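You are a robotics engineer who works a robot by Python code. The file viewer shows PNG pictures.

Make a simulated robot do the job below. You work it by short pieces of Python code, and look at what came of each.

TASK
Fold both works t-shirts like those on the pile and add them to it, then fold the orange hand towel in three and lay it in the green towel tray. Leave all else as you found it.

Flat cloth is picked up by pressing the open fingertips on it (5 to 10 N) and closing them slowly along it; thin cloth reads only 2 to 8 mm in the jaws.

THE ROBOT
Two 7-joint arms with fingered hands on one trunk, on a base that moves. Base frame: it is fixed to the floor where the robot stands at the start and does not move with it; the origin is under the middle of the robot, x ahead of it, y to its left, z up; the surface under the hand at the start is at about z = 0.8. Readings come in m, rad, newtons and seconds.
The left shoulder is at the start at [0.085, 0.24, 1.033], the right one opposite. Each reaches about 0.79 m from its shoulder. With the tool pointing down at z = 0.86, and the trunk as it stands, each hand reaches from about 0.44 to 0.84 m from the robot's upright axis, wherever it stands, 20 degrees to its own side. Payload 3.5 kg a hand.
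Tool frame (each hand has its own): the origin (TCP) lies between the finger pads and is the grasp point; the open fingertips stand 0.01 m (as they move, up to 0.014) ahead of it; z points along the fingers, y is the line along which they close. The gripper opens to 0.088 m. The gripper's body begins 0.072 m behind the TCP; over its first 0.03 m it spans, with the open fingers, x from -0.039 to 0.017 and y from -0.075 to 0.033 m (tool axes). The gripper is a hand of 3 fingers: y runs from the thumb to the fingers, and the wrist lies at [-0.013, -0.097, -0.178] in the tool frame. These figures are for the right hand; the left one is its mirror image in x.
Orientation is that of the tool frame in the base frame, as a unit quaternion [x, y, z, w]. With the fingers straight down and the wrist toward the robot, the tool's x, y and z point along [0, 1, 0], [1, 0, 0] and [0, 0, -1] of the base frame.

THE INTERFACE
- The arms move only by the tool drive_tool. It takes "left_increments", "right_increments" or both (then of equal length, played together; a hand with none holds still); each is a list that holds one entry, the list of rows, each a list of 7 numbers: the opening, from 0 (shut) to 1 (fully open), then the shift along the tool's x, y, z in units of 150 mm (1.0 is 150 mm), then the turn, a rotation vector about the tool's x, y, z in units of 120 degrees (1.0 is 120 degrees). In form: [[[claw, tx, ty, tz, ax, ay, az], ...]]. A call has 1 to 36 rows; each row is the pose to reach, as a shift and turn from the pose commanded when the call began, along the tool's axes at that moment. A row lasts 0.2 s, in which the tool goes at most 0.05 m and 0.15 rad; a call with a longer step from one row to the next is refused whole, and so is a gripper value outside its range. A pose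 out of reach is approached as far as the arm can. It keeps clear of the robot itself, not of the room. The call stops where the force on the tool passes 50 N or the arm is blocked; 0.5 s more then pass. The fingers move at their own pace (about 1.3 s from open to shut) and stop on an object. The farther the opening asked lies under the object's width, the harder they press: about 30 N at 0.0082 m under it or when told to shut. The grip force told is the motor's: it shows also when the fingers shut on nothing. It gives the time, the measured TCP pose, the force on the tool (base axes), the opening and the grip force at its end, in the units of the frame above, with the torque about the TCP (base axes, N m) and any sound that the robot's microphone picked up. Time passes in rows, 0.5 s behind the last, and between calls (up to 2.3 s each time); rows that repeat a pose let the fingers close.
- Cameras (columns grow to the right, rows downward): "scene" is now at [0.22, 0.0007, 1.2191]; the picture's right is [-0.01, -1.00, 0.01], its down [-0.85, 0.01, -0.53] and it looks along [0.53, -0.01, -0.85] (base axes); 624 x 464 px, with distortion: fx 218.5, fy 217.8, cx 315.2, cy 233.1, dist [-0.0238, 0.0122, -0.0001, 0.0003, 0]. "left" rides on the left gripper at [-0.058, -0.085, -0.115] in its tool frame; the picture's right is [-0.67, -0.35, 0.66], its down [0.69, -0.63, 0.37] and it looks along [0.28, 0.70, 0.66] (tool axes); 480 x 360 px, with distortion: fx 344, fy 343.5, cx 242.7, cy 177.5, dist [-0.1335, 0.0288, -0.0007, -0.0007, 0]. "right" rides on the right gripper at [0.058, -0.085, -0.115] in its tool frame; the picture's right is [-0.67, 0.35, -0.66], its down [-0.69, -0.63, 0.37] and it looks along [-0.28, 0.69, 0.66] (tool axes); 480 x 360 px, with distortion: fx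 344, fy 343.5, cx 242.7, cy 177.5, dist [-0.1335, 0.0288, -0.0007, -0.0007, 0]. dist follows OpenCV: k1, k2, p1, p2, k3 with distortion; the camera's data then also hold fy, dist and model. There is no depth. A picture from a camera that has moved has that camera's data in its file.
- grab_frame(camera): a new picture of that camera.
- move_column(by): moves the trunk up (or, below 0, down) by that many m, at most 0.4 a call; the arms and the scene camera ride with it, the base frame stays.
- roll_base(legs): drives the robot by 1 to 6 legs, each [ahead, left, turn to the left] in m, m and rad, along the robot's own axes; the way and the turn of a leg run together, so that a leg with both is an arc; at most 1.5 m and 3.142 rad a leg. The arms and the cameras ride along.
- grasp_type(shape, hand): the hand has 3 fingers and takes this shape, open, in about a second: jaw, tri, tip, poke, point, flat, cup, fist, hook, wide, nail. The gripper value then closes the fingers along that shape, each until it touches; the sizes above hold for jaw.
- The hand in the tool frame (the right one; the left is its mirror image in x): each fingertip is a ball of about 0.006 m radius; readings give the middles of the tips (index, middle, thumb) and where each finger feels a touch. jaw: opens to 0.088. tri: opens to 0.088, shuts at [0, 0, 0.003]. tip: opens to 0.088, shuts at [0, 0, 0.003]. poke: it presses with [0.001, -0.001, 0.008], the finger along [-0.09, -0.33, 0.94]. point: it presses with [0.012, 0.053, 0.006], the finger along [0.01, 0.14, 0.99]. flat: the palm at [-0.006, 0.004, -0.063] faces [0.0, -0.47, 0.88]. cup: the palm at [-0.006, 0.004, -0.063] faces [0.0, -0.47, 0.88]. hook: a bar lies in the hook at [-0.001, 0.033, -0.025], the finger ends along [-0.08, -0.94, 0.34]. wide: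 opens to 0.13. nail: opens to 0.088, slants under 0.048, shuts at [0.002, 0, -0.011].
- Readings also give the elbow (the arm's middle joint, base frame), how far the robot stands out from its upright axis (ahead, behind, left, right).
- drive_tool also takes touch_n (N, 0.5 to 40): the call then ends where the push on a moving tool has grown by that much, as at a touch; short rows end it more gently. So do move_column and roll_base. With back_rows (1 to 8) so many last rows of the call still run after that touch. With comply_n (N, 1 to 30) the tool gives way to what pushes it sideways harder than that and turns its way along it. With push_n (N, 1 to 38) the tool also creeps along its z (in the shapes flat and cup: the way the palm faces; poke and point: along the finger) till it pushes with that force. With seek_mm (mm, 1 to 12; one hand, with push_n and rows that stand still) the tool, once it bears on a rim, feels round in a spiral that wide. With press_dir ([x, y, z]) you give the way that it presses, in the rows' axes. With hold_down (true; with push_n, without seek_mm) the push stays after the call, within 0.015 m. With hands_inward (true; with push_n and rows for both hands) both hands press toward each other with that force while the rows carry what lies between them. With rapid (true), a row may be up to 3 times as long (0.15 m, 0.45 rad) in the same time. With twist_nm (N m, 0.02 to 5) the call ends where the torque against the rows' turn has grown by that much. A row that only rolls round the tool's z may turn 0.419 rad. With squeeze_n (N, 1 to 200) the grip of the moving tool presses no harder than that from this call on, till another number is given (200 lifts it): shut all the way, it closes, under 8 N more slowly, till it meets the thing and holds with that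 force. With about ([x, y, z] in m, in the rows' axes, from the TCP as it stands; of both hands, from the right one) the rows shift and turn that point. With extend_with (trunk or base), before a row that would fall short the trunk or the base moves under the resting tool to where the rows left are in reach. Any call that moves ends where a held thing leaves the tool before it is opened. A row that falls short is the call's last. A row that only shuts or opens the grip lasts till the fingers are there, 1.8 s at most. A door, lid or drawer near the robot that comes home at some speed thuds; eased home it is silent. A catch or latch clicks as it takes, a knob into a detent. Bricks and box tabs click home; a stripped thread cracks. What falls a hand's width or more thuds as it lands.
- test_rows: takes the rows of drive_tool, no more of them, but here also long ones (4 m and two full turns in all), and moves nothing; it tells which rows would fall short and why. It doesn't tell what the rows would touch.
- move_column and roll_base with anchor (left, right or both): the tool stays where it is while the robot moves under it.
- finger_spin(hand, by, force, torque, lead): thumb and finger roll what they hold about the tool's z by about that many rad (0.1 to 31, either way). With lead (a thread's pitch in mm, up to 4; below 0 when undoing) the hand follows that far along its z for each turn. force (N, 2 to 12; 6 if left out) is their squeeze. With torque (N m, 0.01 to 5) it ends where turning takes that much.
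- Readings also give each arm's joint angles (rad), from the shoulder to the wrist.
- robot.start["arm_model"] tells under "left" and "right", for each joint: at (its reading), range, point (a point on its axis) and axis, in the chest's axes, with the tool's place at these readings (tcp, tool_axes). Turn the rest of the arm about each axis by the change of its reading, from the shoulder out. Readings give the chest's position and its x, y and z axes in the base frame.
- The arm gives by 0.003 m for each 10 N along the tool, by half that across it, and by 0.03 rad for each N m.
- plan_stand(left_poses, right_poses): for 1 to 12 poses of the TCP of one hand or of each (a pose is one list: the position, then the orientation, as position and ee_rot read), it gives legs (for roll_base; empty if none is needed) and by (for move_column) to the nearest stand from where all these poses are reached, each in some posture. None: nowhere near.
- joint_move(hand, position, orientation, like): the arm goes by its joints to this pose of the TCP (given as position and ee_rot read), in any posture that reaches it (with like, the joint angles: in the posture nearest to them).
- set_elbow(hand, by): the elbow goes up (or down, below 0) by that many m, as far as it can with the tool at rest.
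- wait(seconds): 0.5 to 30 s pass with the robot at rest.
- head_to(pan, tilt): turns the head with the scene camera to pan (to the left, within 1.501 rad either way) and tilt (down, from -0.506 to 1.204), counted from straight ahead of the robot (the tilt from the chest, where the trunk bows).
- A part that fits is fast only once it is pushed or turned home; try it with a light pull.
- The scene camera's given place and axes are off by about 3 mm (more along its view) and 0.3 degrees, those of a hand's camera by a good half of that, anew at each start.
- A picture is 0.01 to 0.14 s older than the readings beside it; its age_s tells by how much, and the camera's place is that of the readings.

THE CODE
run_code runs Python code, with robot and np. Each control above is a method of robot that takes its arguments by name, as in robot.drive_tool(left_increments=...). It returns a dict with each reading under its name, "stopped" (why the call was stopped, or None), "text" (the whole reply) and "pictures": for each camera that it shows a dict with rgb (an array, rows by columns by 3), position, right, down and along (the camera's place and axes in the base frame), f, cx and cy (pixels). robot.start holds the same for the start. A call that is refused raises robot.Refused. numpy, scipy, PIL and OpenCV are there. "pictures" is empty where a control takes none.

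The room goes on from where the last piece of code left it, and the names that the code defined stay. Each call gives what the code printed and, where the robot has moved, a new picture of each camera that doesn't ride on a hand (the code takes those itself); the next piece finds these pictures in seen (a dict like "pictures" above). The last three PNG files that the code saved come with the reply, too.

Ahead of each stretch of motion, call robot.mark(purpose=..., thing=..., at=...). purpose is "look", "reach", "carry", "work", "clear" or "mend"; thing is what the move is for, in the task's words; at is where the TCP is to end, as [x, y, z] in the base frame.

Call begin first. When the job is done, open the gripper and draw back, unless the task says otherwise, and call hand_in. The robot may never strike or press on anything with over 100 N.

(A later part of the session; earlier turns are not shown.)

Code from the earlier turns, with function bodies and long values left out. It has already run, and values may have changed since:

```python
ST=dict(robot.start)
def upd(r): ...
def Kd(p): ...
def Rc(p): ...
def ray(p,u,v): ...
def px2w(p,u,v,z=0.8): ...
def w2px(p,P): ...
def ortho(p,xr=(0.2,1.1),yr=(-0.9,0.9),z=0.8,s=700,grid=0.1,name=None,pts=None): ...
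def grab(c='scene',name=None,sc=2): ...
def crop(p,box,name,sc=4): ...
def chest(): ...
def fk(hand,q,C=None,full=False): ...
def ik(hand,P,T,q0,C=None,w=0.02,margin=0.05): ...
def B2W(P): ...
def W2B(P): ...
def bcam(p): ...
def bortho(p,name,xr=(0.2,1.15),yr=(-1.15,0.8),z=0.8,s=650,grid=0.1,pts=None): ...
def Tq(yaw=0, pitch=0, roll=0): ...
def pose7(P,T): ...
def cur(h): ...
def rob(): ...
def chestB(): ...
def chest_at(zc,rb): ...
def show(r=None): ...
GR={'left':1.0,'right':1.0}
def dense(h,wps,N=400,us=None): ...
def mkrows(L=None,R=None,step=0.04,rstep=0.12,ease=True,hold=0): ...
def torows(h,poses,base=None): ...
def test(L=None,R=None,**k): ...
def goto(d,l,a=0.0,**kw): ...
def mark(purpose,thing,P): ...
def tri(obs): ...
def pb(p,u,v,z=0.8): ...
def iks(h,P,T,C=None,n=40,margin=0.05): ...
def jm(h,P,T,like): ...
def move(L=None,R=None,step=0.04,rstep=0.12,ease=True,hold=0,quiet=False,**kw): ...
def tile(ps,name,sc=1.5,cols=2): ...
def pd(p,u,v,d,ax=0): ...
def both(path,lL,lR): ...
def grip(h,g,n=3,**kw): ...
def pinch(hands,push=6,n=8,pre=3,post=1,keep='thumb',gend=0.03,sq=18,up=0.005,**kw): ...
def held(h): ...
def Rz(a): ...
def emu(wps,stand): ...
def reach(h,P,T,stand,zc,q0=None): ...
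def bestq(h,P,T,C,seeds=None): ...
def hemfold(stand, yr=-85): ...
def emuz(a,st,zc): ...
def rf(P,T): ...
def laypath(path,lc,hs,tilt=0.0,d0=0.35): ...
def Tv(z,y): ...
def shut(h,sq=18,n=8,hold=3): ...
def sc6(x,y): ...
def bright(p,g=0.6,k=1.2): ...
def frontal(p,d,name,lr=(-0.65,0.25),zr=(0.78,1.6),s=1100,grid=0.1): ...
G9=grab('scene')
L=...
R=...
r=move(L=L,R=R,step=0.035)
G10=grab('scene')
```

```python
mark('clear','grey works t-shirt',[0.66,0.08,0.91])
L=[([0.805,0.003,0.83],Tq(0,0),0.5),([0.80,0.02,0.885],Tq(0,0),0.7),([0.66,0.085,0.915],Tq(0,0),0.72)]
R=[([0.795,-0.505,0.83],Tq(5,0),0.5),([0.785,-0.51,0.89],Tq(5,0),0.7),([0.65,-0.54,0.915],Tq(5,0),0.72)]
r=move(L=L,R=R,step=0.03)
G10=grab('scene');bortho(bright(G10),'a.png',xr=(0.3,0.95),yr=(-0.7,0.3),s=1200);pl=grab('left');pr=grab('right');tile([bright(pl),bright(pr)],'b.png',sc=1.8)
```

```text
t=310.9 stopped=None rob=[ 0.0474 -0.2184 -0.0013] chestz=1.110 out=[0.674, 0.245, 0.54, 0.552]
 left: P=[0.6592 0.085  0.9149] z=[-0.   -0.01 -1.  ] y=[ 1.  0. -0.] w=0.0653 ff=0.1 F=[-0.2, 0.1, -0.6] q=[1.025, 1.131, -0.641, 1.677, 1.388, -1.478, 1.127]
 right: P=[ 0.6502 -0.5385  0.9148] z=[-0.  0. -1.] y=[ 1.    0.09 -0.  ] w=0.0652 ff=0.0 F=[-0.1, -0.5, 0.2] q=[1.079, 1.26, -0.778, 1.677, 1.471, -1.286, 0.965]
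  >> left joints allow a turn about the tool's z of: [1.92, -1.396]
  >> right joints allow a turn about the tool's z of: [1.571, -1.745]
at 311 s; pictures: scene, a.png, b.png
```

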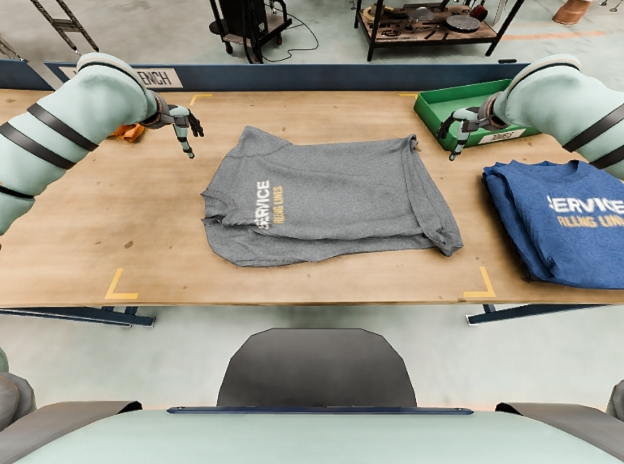

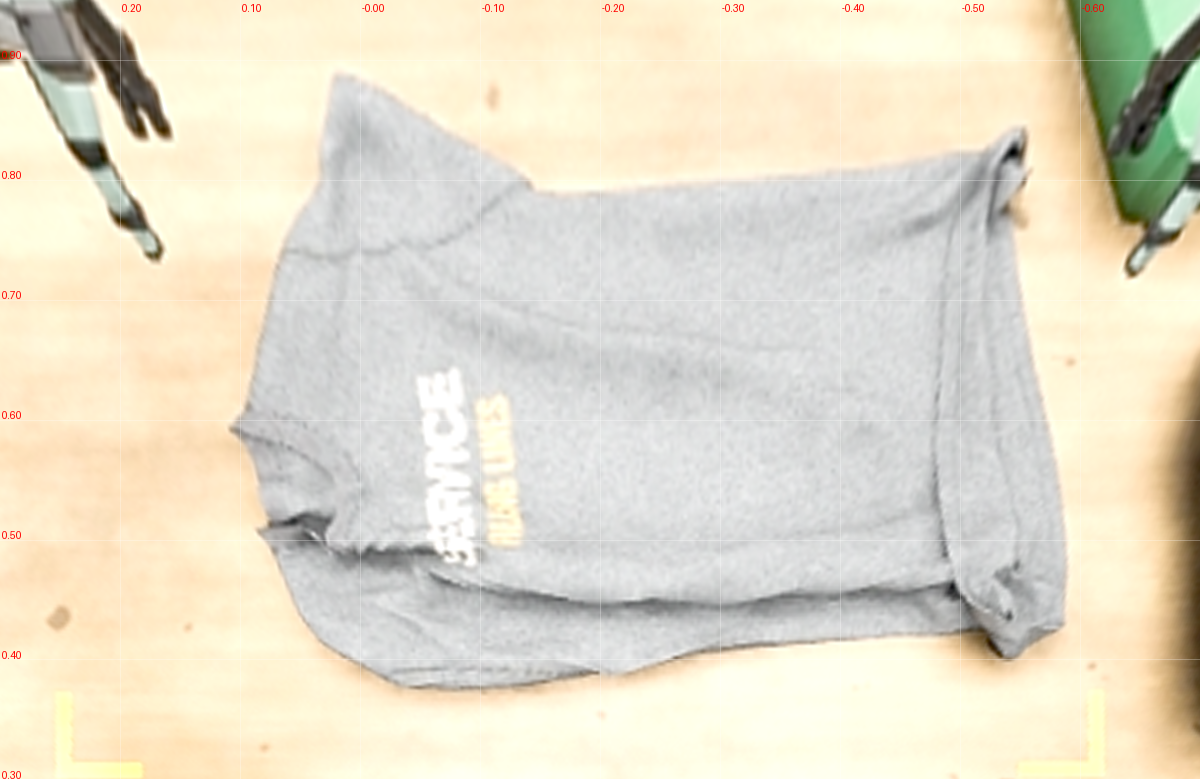

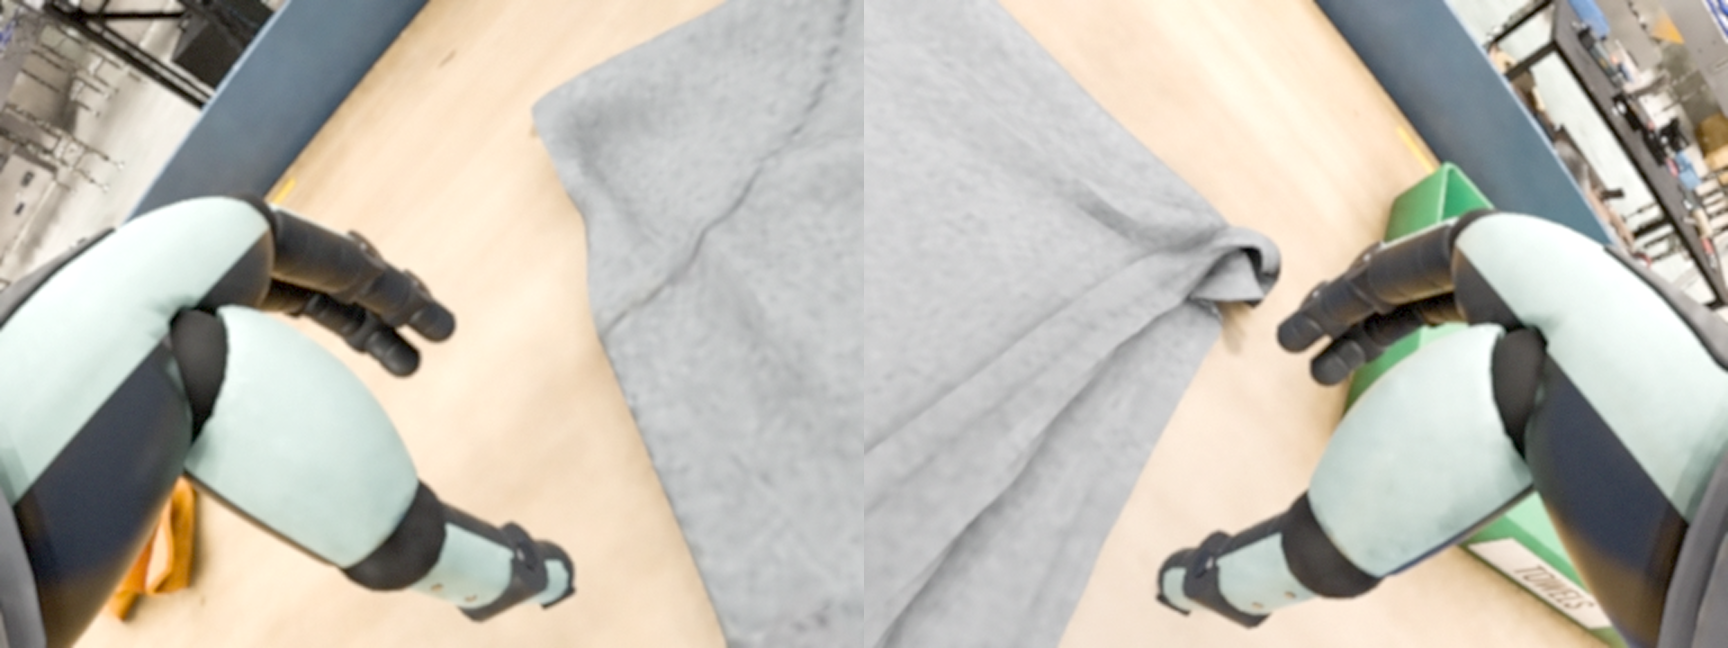

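```python
mark('work','grey works t-shirt hem',[0.67,-0.59,0.8135])
r=move(L=[([0.655,0.06,0.85],Tq(4,0),0.72),([0.655,0.055,0.8115],Tq(4,0),0.72)],R=[([0.675,-0.45,0.86],Tq(4,0),0.9),([0.678,-0.435,0.8145],Tq(4,0),0.9)],step=0.03)
r=move(R=[([0.685,-0.585,0.8135],Tq(4,0),0.9),([0.688,-0.595,0.83],Tq(4,0),0.85),([0.68,-0.56,0.89],Tq(4,0),0.72)],step=0.018)
G10=grab('scene');bortho(bright(G10),'a.png',xr=(0.3,0.95),yr=(-0.7,0.3),s=1200);pl=grab('left');pr=grab('right');tile([bright(pl),bright(pr)],'b.png',sc=1.8)
```

```text
t=313.0 stopped=None rob=[ 0.0474 -0.2184 -0.0013] chestz=1.110 out=[0.698, 0.245, 0.518, 0.487]
 left: P=[0.6538 0.0539 0.8127] z=[ 0.01  0.   -1.  ] y=[1.   0.07 0.01] w=0.0649 ff=8.3 F=[0.0, 0.6, 0.8] q=[0.911, 0.972, -0.735, 1.637, 1.079, -1.368, 1.257]
 right: P=[ 0.6769 -0.4344  0.8162] z=[ 0. -0. -1.] y=[1.   0.06 0.  ] w=0.0792 ff=0.1 F=[-0.5, -0.1, -0.1] q=[1.087, 0.902, -0.913, 1.527, 1.124, -1.262, 1.169]
  >> left joints allow a turn about the tool's z of: [1.92, -1.396]
  >> right joints allow a turn about the tool's z of: [1.571, -1.571]
t=317.0 stopped=None rob=[ 0.0474 -0.2184 -0.0013] chestz=1.110 out=[0.7, 0.245, 0.518, 0.539]
 left: P=[0.654  0.0535 0.8129] z=[ 0.  0. -1.] y=[1.   0.07 0.  ] w=0.0479 ff=0.3 F=[0.1, 0.5, 0.7] q=[0.911, 0.97, -0.737, 1.635, 1.079, -1.368, 1.257]
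 right: P=[ 0.6805 -0.5611  0.8898] z=[ 0.  0. -1.] y=[1.   0.07 0.  ] w=0.0623 ff=0.0 F=[0.3, 0.3, 0.5] q=[1.101, 1.192, -0.833, 1.478, 1.456, -1.176, 0.819]
  >> right joints allow a turn about the tool's z of: [1.745, -1.222]
at 317 s; pictures: scene, a.png, b.png
```

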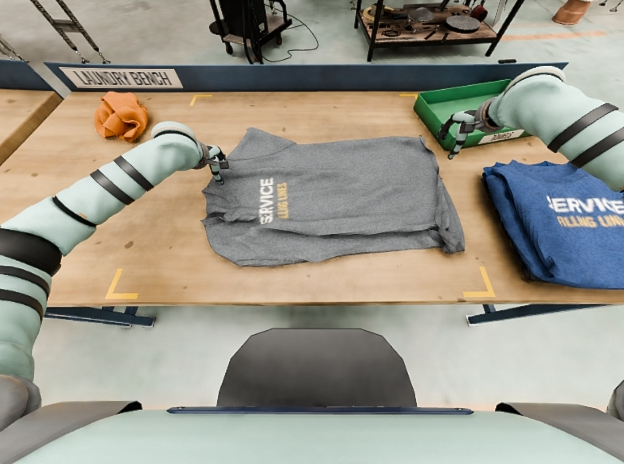

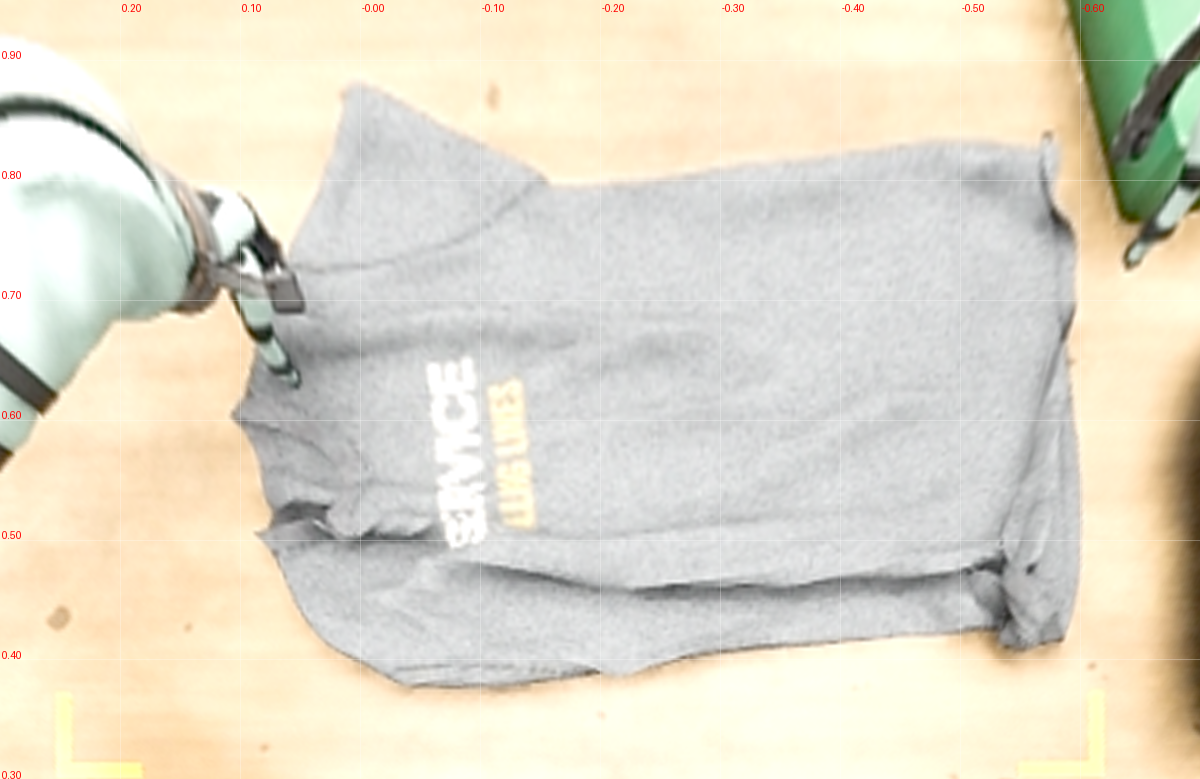

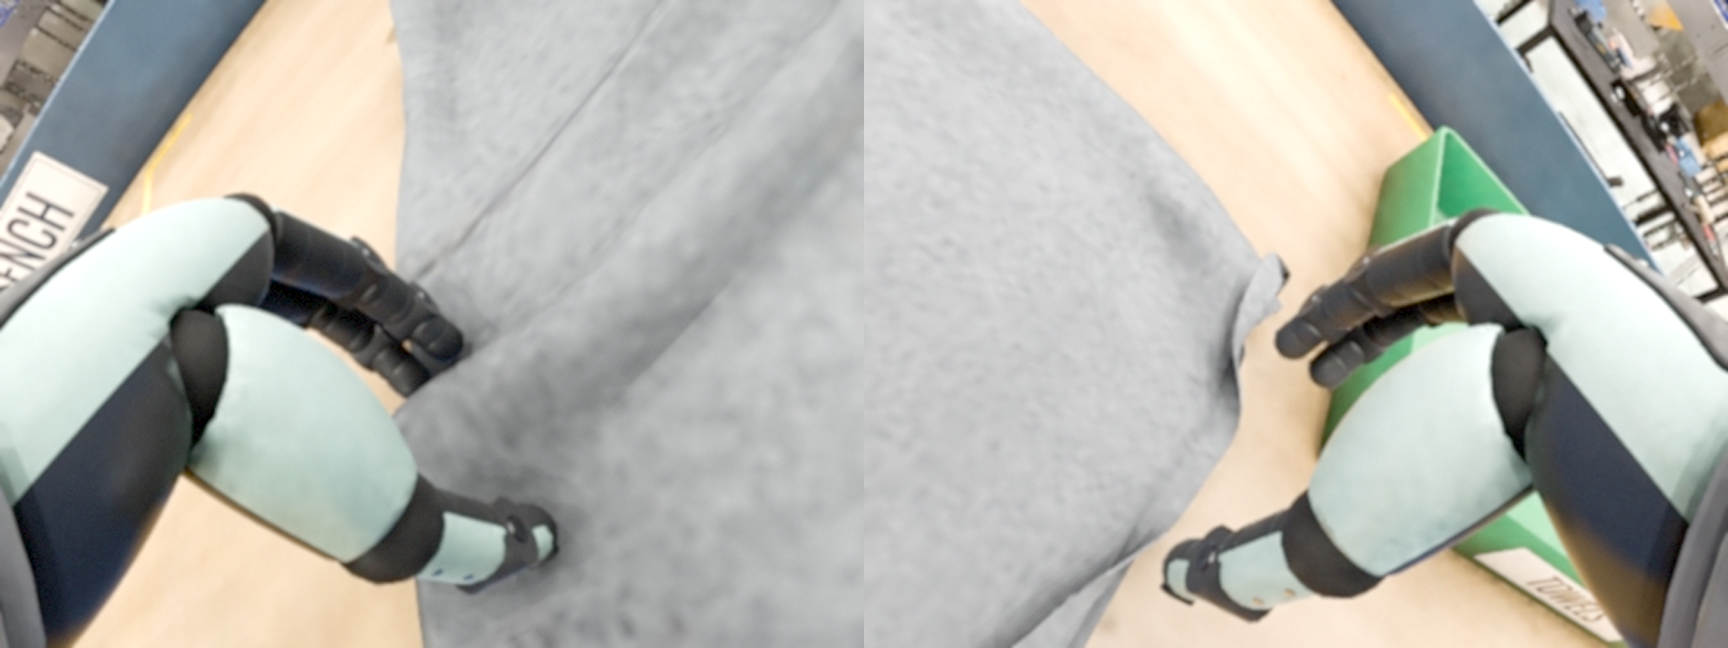

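```python
mark('reach','grey works t-shirt',[0.715,-0.56,0.813])
r=move(R=[([0.712,-0.559,0.845],Tq(5,0),0.72),([0.715,-0.559,0.8145],Tq(5,0),0.72)],step=0.025)
pr=grab('right')
GR['left']=min(GR['left'],ST['left_grip_width']/0.088)
r=pinch(['left','right'],n=10,pre=4,keep='mid',sq=20,push=7,gend=0.03)
print(held('left'));print(held('right'))
mark('work','grey works t-shirt',[0.75,0.07,1.33])
a=cur('left')[0];b=cur('right')[0];print(np.linalg.norm(a-b))
r=move(L=[(a+[-0.01,0.001,0.06],Tq(4,3))],R=[(b+[-0.015,-0.001,0.06],Tq(4,3))],step=0.02)
print(held('left'));print(held('right'))
G11=grab('scene');tile([bright(pr),bright(G11),bright(grab('left')),bright(grab('right'))],'b.png')
```

```text
t=318.4 stopped=None rob=[ 0.0474 -0.2184 -0.0013] chestz=1.110 out=[0.735, 0.245, 0.518, 0.504]
 left: P=[0.654  0.0536 0.8129] z=[ 0.  0. -1.] y=[1.   0.07 0.  ] w=0.047 ff=1.1 F=[-0.7, 0.3, 0.4] q=[0.911, 0.97, -0.735, 1.637, 1.079, -1.368, 1.257]
 right: P=[ 0.7159 -0.5585  0.8142] z=[-0. -0. -1.] y=[ 1.    0.09 -0.  ] w=0.0628 ff=0.0 F=[-0.1, 0.3, 0.0] q=[1.079, 0.993, -0.859, 1.192, 1.36, -1.014, 0.618]
  >> right joints allow a turn about the tool's z of: [1.571, -0.873]
closed: [('left', 0.0067, 18.2, [-0.6, 2.2, 9.2], array([0.6543, 0.0543, 0.8117])), ('right', 0.0102, 19.6, [-0.6, 0.3, 8.7], array([ 0.7148, -0.5583,  0.8105]))] None
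left: w=0.0067 ff=18.2 gap=0.0130 tips=[[-0.0055, 0.0078, 0.0021], [0.0086, 0.0076, 0.0028], [-0.0021, -0.0053, 0.0013]]
right: w=0.0102 ff=19.6 gap=0.0143 tips=[[0.0051, 0.0103, 0.0022], [-0.0088, 0.0104, 0.002], [0.0004, -0.004, 0.0001]]
0.6156053443562686
t=326.2 stopped=None rob=[ 0.0474 -0.2184 -0.0013] chestz=1.110 out=[0.701, 0.245, 0.534, 0.528]
 left: P=[0.6437 0.0559 0.8665] z=[ 0.05  0.   -1.  ] y=[1.   0.07 0.05] w=0.0054 ff=20.3 F=[0.3, -0.7, -0.4] q=[0.93, 1.061, -0.682, 1.78, 1.159, -1.466, 1.33]
 right: P=[ 0.7004 -0.56    0.8674] z=[ 0.05 -0.   -1.  ] y=[1.   0.08 0.04] w=0.0069 ff=19.9 F=[-0.1, 0.5, -0.3] q=[1.075, 1.119, -0.82, 1.396, 1.363, -1.091, 0.756]
  >> left joints allow a turn about the tool's z of: [2.269, -1.222]
  >> right joints allow a turn about the tool's z of: [1.92, -1.222]
left: w=0.0054 ff=20.3 gap=0.0134 tips=[[-0.0045, 0.0087, 0.0022], [0.0094, 0.0075, 0.0035], [-0.0011, -0.0053, 0.0001]]
right: w=0.0069 ff=19.9 gap=0.0117 tips=[[0.0039, 0.0084, 0.0032], [-0.0087, 0.0081, 0.002], [0.0015, -0.0034, 0.0013]]
at 327 s; pictures: scene, b.png
```

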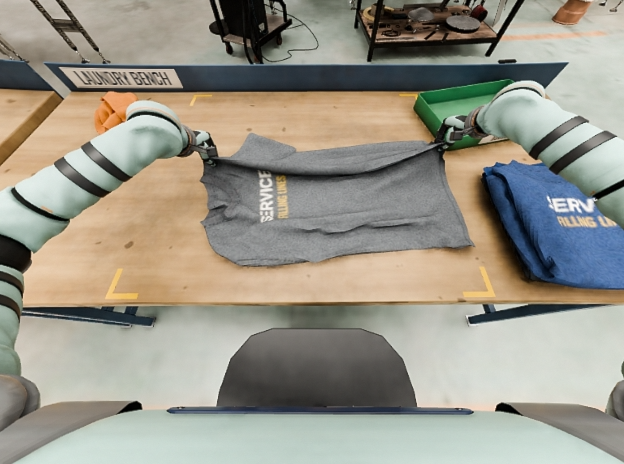

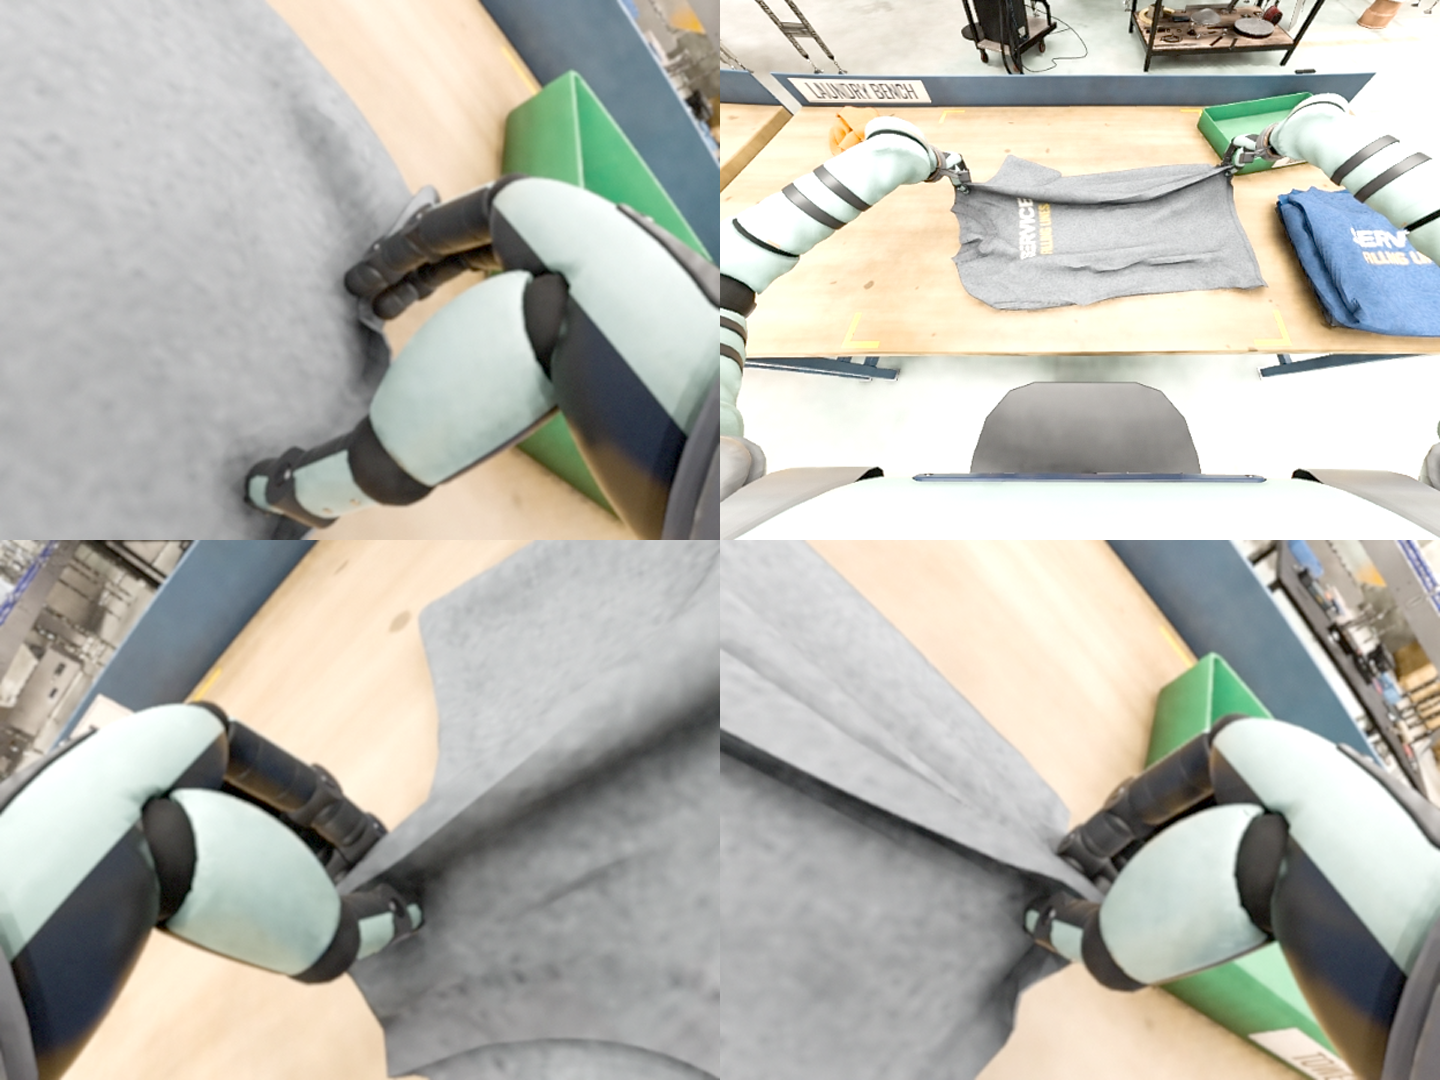

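```python
mark('work','grey works t-shirt',[0.75,0.095,1.33])
r=move(L=[([0.67,0.075,1.0],Tq(2,22)),([0.73,0.095,1.18],Tq(0,48))],R=[([0.695,-0.545,1.0],Tq(2,22)),([0.73,-0.527,1.18],Tq(0,48))],step=0.035)
if not r['bad']:
    r=upd(robot.move_column(by=0.15));show(r)
print(held('left'));print(held('right'))
G12=grab('scene');frontal(bright(G12),0.73,'a.png',zr=(0.78,1.45));tile([bright(grab('left')),bright(grab('right'))],'b.png')
```

```text
t=329.9 stopped=None rob=[ 0.0474 -0.2184 -0.0013] chestz=1.110 out=[0.707, 0.245, 0.544, 0.548]
 left: P=[0.7291 0.0954 1.1794] z=[ 0.74  0.01 -0.67] y=[0.67 0.   0.74] w=0.0049 ff=20.3 F=[0.5, -1.5, -0.2] q=[1.154, 1.173, -0.394, 1.733, 0.824, -1.093, 1.101]
 right: P=[ 0.731  -0.5287  1.1805] z=[ 0.74  0.   -0.67] y=[ 0.67 -0.01  0.74] w=0.0034 ff=20.2 F=[1.1, 1.0, -1.1] q=[1.229, 1.248, -0.536, 1.724, 0.824, -1.026, 1.185]
  >> left joints allow a turn about the tool's z of: [4.538, -2.443]
  >> right joints allow a turn about the tool's z of: [2.443, -0.524]
t=332.4 stopped=None rob=[ 0.0474 -0.2184 -0.0013] chestz=1.264 out=[0.708, 0.245, 0.495, 0.502]
 left: P=[0.733  0.0948 1.3283] z=[ 0.74  0.   -0.67] y=[0.67 0.   0.74] w=0.0048 ff=19.5 F=[0.5, -1.0, -0.3] q=[1.047, 0.876, -0.267, 1.503, 0.752, -1.056, 0.813]
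 right: P=[ 0.7327 -0.5283  1.3276] z=[ 0.74  0.01 -0.67] y=[ 0.67 -0.01  0.74] w=0.0034 ff=20.0 F=[-0.5, 0.9, -1.5] q=[1.059, 0.911, -0.326, 1.508, 0.747, -1.025, 0.867]
left: w=0.0048 ff=19.5 gap=0.0126 tips=[[-0.0016, 0.0073, 0.0032], [0.0087, 0.0074, 0.0023], [0.0004, -0.0052, 0.0011]]
right: w=0.0034 ff=20.0 gap=0.0115 tips=[[0.008, 0.0081, 0.0035], [-0.0096, 0.0067, 0.0039], [0.0026, -0.0041, 0.0005]]
at 334 s; pictures: scene, a.png, b.png
```

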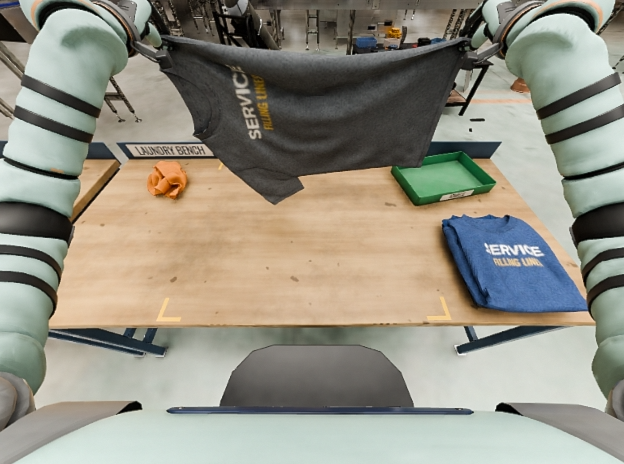

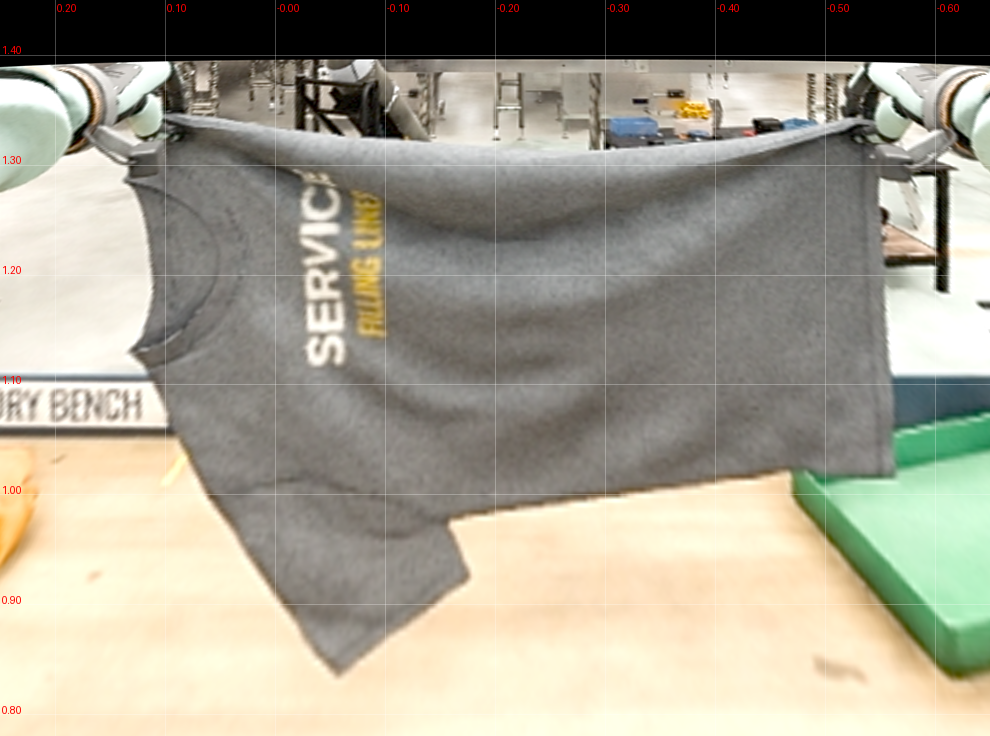

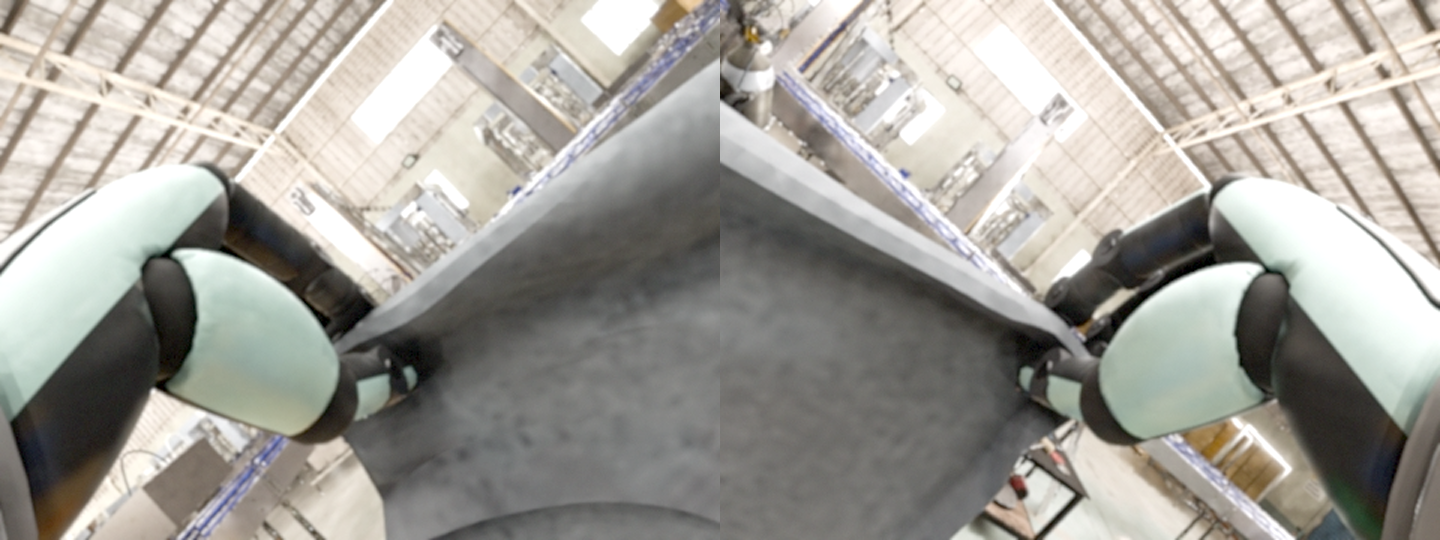

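```python
path=[(0.838,1.322,60),(0.812,1.278,57),(0.60,1.07,42),(0.42,0.888,32),(0.338,0.822,28)]
r=test(**both(path,0.098,-0.531))
if 'every row' in r['text']:
    mark('work','grey works t-shirt',[0.338,0.098,0.822])
    r=move(**both(path,0.098,-0.531),step=0.03)
    print(held('left'));print(held('right'))
    G13=grab('scene');bortho(bright(G13,0.75,1.1),'b.png',xr=(0.2,1.0),yr=(-0.7,0.3),s=1100)
    tile([bright(grab('left')),bright(grab('right'))],'c.png')
```

```text
23 rows: every row is in reach
left fingertips at the last pose, as now bent (base frame): [[0.337, 0.127, 0.823], [0.335, 0.137, 0.823], [0.324, 0.127, 0.818]]
right fingertips at the last pose, as now bent (base frame): [[0.388, -0.491, 0.825], [0.389, -0.509, 0.825], [0.377, -0.497, 0.821]]
t=341.3 stopped=None rob=[ 0.0474 -0.2184 -0.0013] chestz=1.264 out=[0.32, 0.246, 0.416, 0.423]
 left: P=[0.3378 0.0988 0.8221] z=[ 0.47  0.   -0.88] y=[ 0.88 -0.    0.47] w=0.0048 ff=19.9 F=[0.6, -0.6, -0.3] q=[-0.6, 0.44, -0.14, 2.011, -0.202, -0.246, 0.703]
 right: P=[ 0.3351 -0.5302  0.8222] z=[ 0.47 -0.01 -0.88] y=[ 0.88 -0.    0.47] w=0.0031 ff=20.4 F=[-0.3, 0.2, 1.3] q=[-0.602, 0.464, -0.162, 2.021, -0.297, -0.267, 0.819]
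  >> left joints allow a turn about the tool's z of: [4.363, -0.524]
  >> right joints allow a turn about the tool's z of: [0.524, -4.363]
left: w=0.0048 ff=19.9 gap=0.0126 tips=[[-0.0016, 0.0073, 0.0032], [0.0087, 0.0074, 0.0023], [0.0004, -0.0052, 0.0011]]
right: w=0.0031 ff=20.4 gap=0.0119 tips=[[0.008, 0.0081, 0.0035], [-0.0096, 0.0067, 0.0039], [0.0013, -0.0045, 0.0014]]
at 341 s; pictures: scene, b.png, c.png
```

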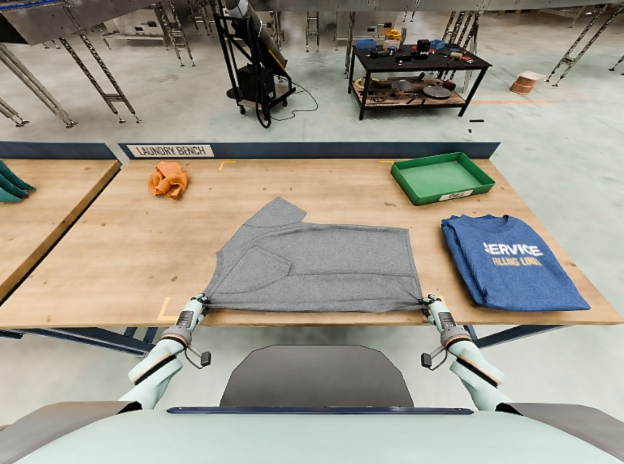

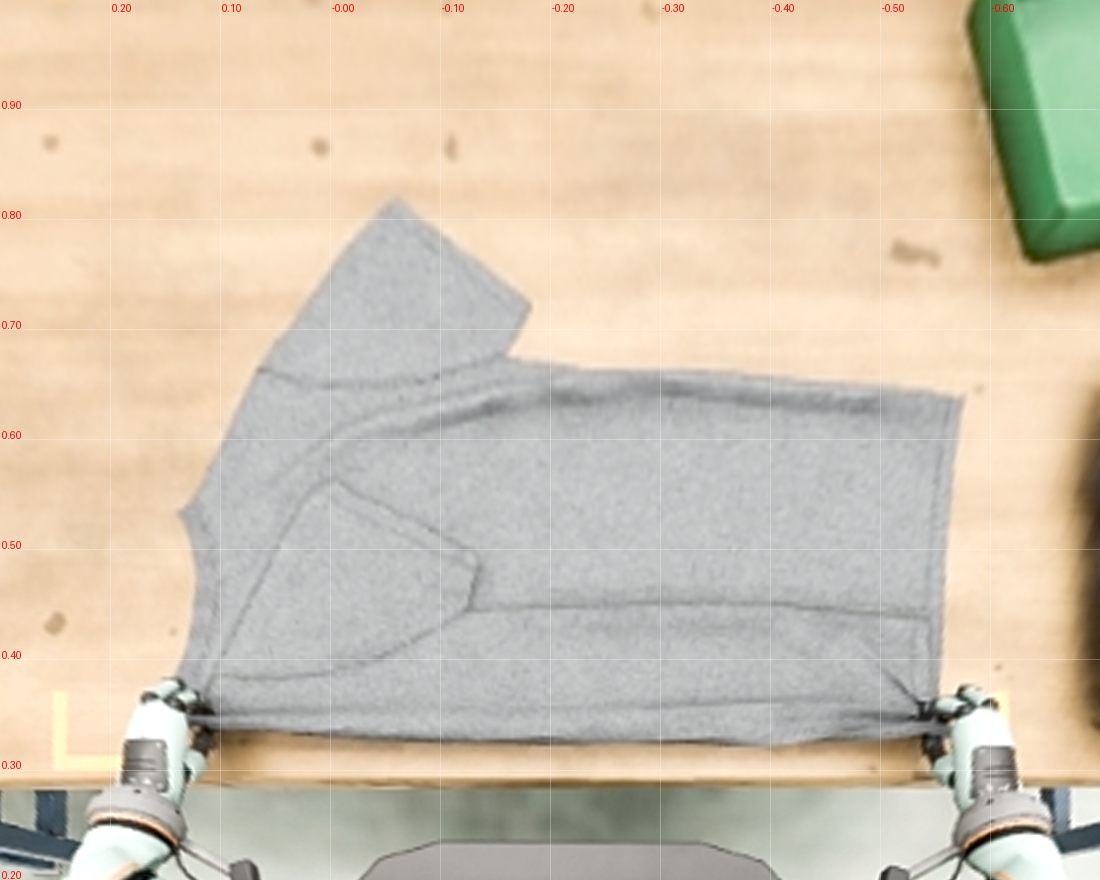

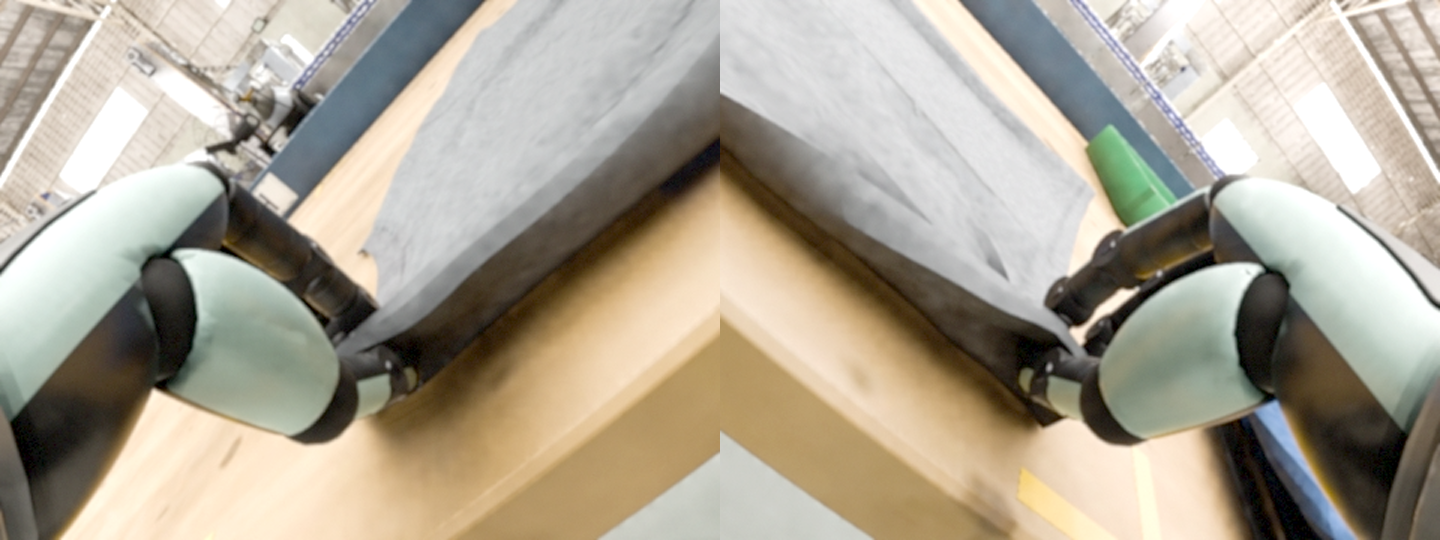

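```python
print(cur('left'),cur('right'),rob())
p=grab('scene','s.png',2)
```

```text
(array([0.3378, 0.0988, 0.8221]), array([[ 0.0032,  0.88  ,  0.4749],
       [ 1.    , -0.0037,  0.0001],
       [ 0.0019,  0.4749, -0.88  ]])) (array([ 0.3351, -0.5302,  0.8222]), array([[ 0.0043,  0.8824,  0.4706],
       [ 1.    , -0.0001, -0.009 ],
       [-0.0079,  0.4706, -0.8823]])) [ 0.0474 -0.2184 -0.0013]
at 341 s; pictures: s.png
```

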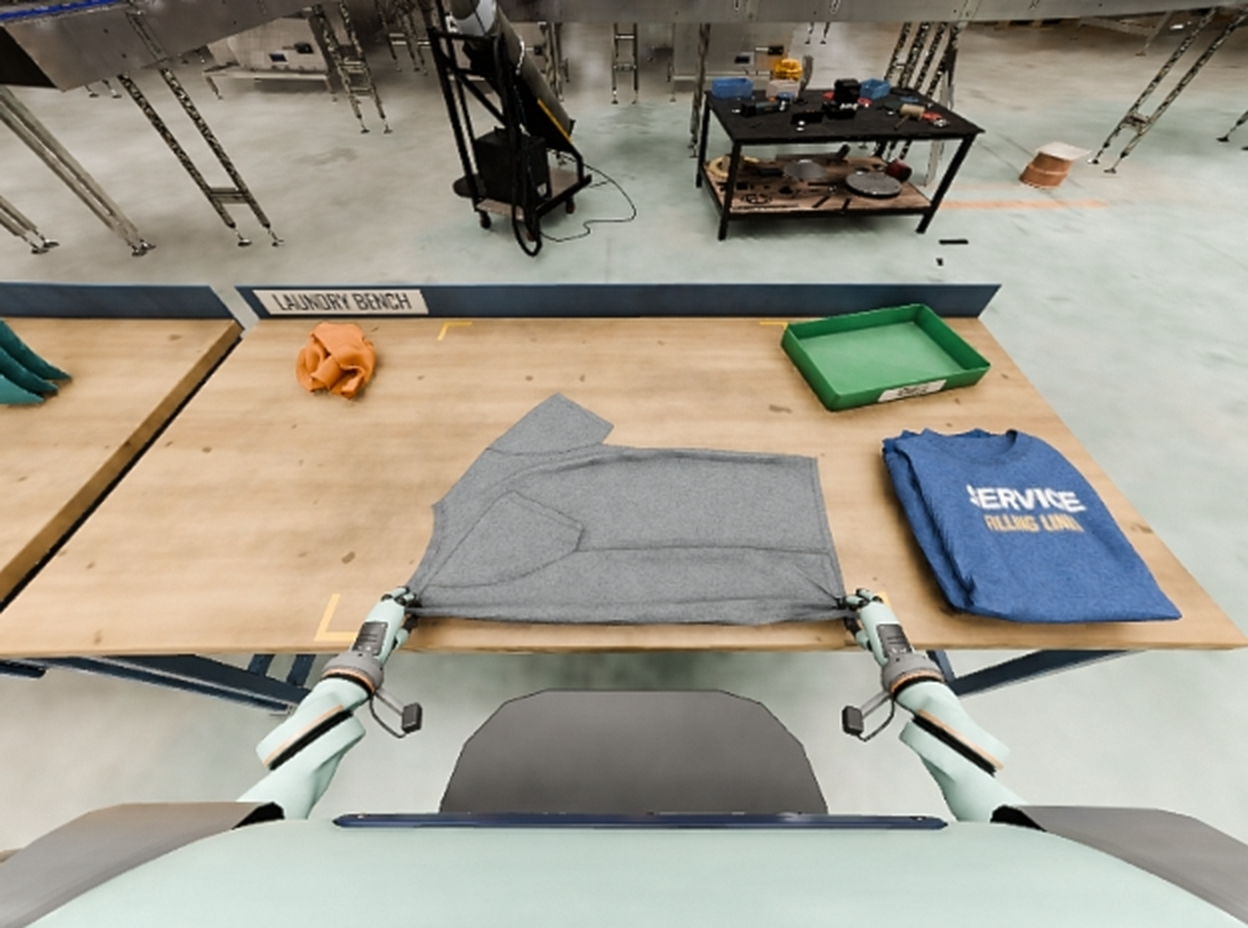

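```python
L=[([0.335,0.103,0.826],Tq(0,26),0.42),([0.33,0.155,0.845],Tq(0,24),0.45),([0.40,0.18,0.93],Tq(0,15),0.5)]
R=[([0.332,-0.534,0.826],Tq(0,26),0.42),([0.327,-0.586,0.845],Tq(0,24),0.45),([0.40,-0.605,0.94],Tq(0,15),0.5)]
t=test(L=L,R=R)
if 'every row' in t['text']:
    mark('clear','grey works t-shirt',[0.40,0.18,0.93])
    r=move(L=L,R=R,step=0.03)
p=grab('scene','s.png',2)
bortho(p,'o.png',xr=(0.2,1.0),yr=(-0.8,0.35),s=1000,grid=0.05)
```

```text
10 rows: every row is in reach
left fingertips at the last pose, as now bent (base frame): [[0.392, 0.214, 0.928], [0.389, 0.224, 0.929], [0.378, 0.214, 0.927]]
right fingertips at the last pose, as now bent (base frame): [[0.46, -0.56, 0.94], [0.46, -0.578, 0.94], [0.448, -0.567, 0.939]]
t=344.1 stopped=None rob=[ 0.0474 -0.2184 -0.0013] chestz=1.263 out=[0.405, 0.245, 0.589, 0.596]
 left: P=[0.3996 0.1801 0.9301] z=[ 0.26 -0.   -0.97] y=[0.97 0.   0.26] w=0.0418 ff=0.1 F=[0.1, 0.2, 0.4] q=[-0.405, 1.157, -0.072, 2.176, 0.518, -0.731, 1.045]
 right: P=[ 0.3998 -0.6066  0.9424] z=[ 0.26  0.   -0.96] y=[ 0.96 -0.    0.26] w=0.0429 ff=0.0 F=[0.2, 0.2, -0.4] q=[-0.387, 1.215, -0.094, 2.215, 0.499, -0.759, 1.14]
  >> left joints allow a turn about the tool's z of: [0.524, -2.094]
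  >> right joints allow a turn about the tool's z of: [2.094, -0.524]
at 344 s; pictures: scene, s.png, o.png
```

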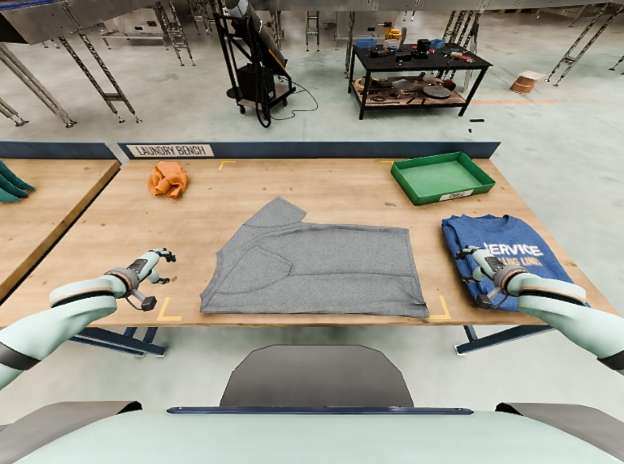

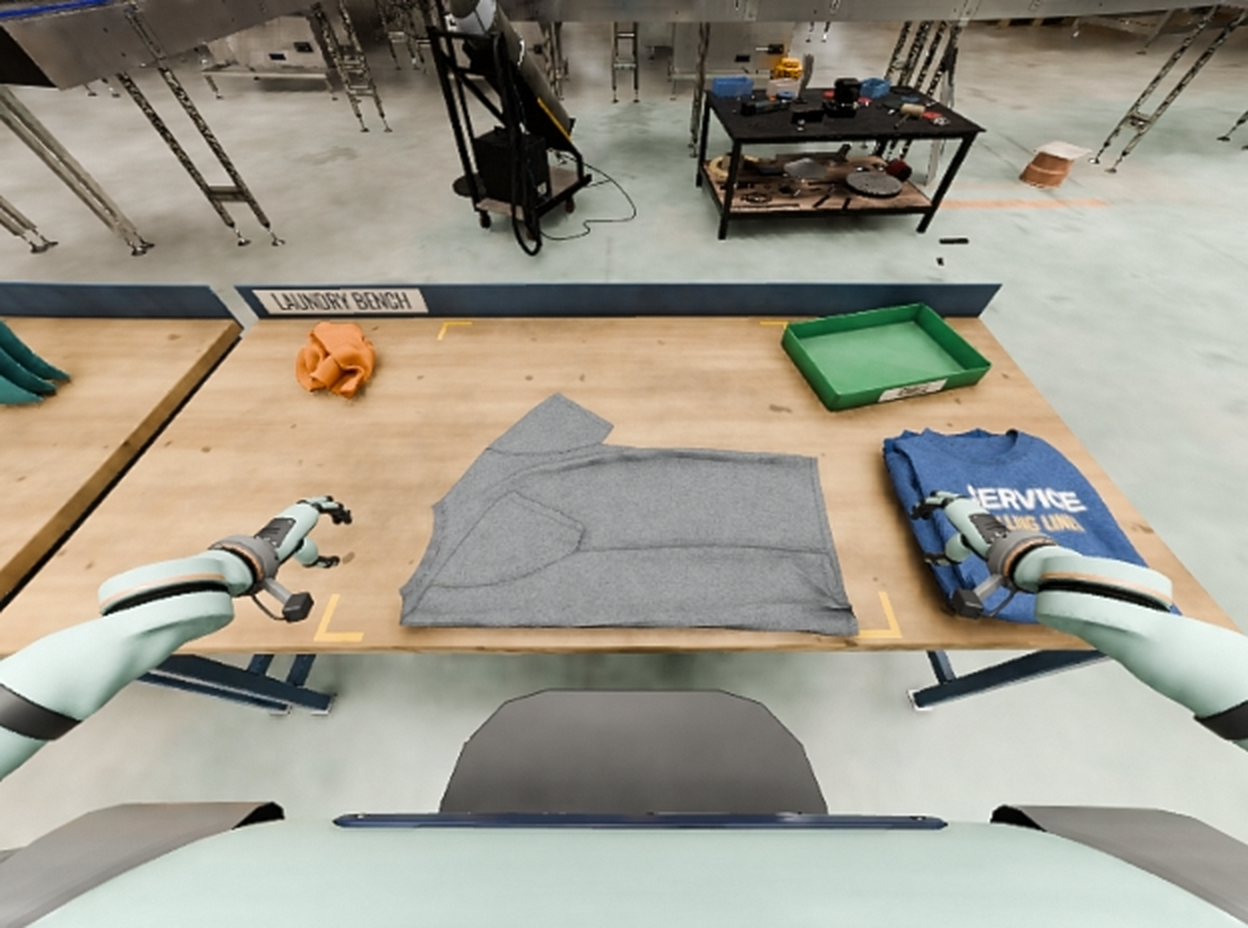

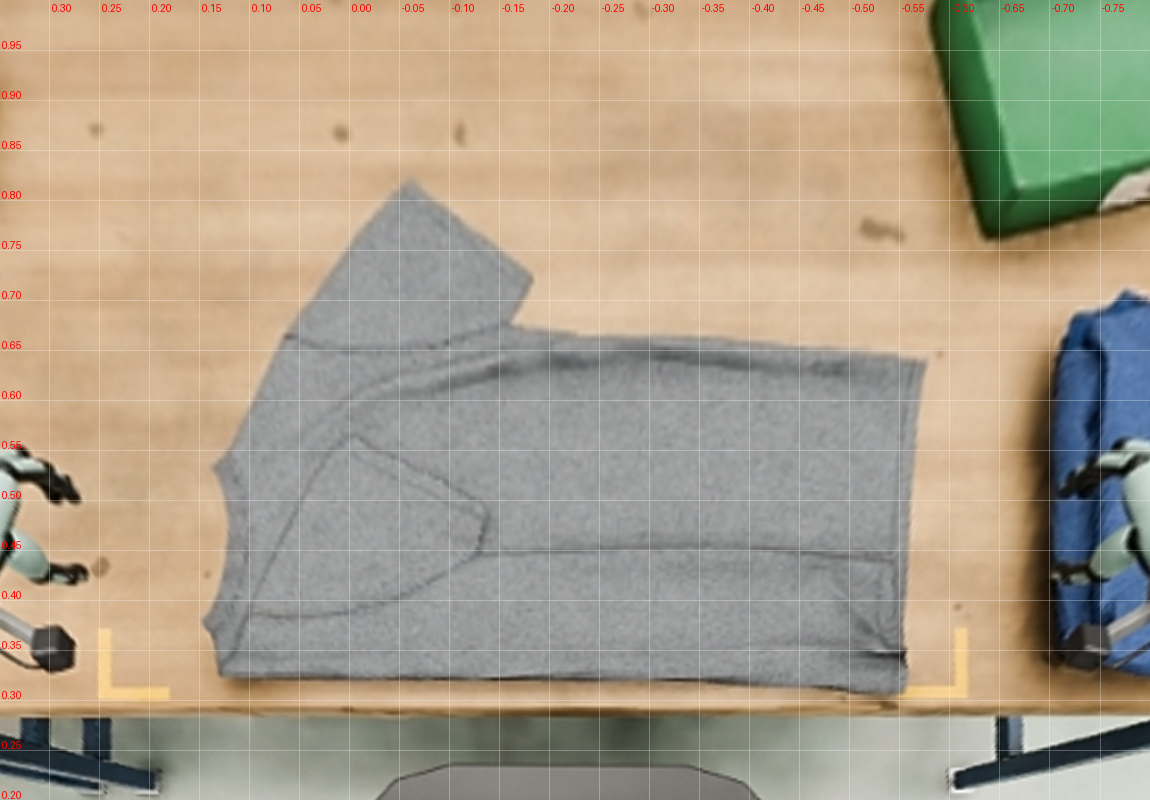

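```python
L=[([0.55,0.08,1.0],Tq(0,12),0.6),([0.73,-0.058,1.03],Tq(0,8),0.66)]
R=[([0.50,-0.575,1.0],Tq(0,8),0.55),([0.60,-0.548,1.03],Tq(0,0),0.55)]
t=test(L=L,R=R)
if 'every row' in t['text']:
    mark('reach','grey works t-shirt',[0.73,-0.058,0.88])
    r=move(L=L,R=R,step=0.045)
    if not r['bad']:
        r=upd(robot.move_column(by=-0.15));show(r)
ps=grab('scene');pl=grab('left');pr=grab('right')
tile([pl,pr],'t.png',sc=1.5)
bortho(ps,'o.png',xr=(0.2,1.0),yr=(-0.8,0.35),s=1000,grid=0.05)
```

```text
13 rows: every row is in reach
left fingertips at the last pose, as now bent (base frame): [[0.761, 0.004, 1.029], [0.76, 0.018, 1.028], [0.706, 0.004, 1.021]]
right fingertips at the last pose, as now bent (base frame): [[0.673, -0.485, 1.025], [0.675, -0.499, 1.025], [0.619, -0.495, 1.026]]
t=347.6 stopped=None rob=[ 0.0474 -0.2184 -0.0013] chestz=1.264 out=[0.743, 0.245, 0.379, 0.547]
 left: P=[ 0.7328 -0.0598  1.028 ] z=[ 0.14  0.   -0.99] y=[0.99 0.   0.14] w=0.0594 ff=0.0 F=[-0.1, -0.3, 0.4] q=[1.077, 0.454, -0.613, 1.066, 0.838, -1.299, 0.981]
 right: P=[ 0.601  -0.5467  1.0279] z=[-0.01  0.   -1.  ] y=[ 1.   -0.   -0.01] w=0.0473 ff=0.0 F=[-0.1, -0.5, 0.1] q=[0.735, 1.051, -0.56, 1.656, 1.292, -1.408, 1.002]
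  >> left joints allow a turn about the tool's z of: [1.047, -1.047]
  >> right joints allow a turn about the tool's z of: [1.396, -1.745]
t=350.0 stopped=None rob=[ 0.0474 -0.2184 -0.0013] chestz=1.110 out=[0.742, 0.245, 0.353, 0.574]
 left: P=[ 0.7319 -0.0587  0.8803] z=[ 0.14  0.   -0.99] y=[0.99 0.   0.14] w=0.0594 ff=0.0 F=[0.0, 0.2, -0.5] q=[1.007, 0.342, -0.234, 1.388, 0.691, -1.62, 0.93]
 right: P=[ 0.5993 -0.5477  0.8791] z=[-0.01  0.   -1.  ] y=[ 1.   -0.   -0.01] w=0.0473 ff=0.1 F=[0.2, -0.5, -0.8] q=[0.787, 1.264, -0.557, 1.878, 1.335, -1.37, 1.143]
at 350 s; pictures: scene, t.png, o.png
```

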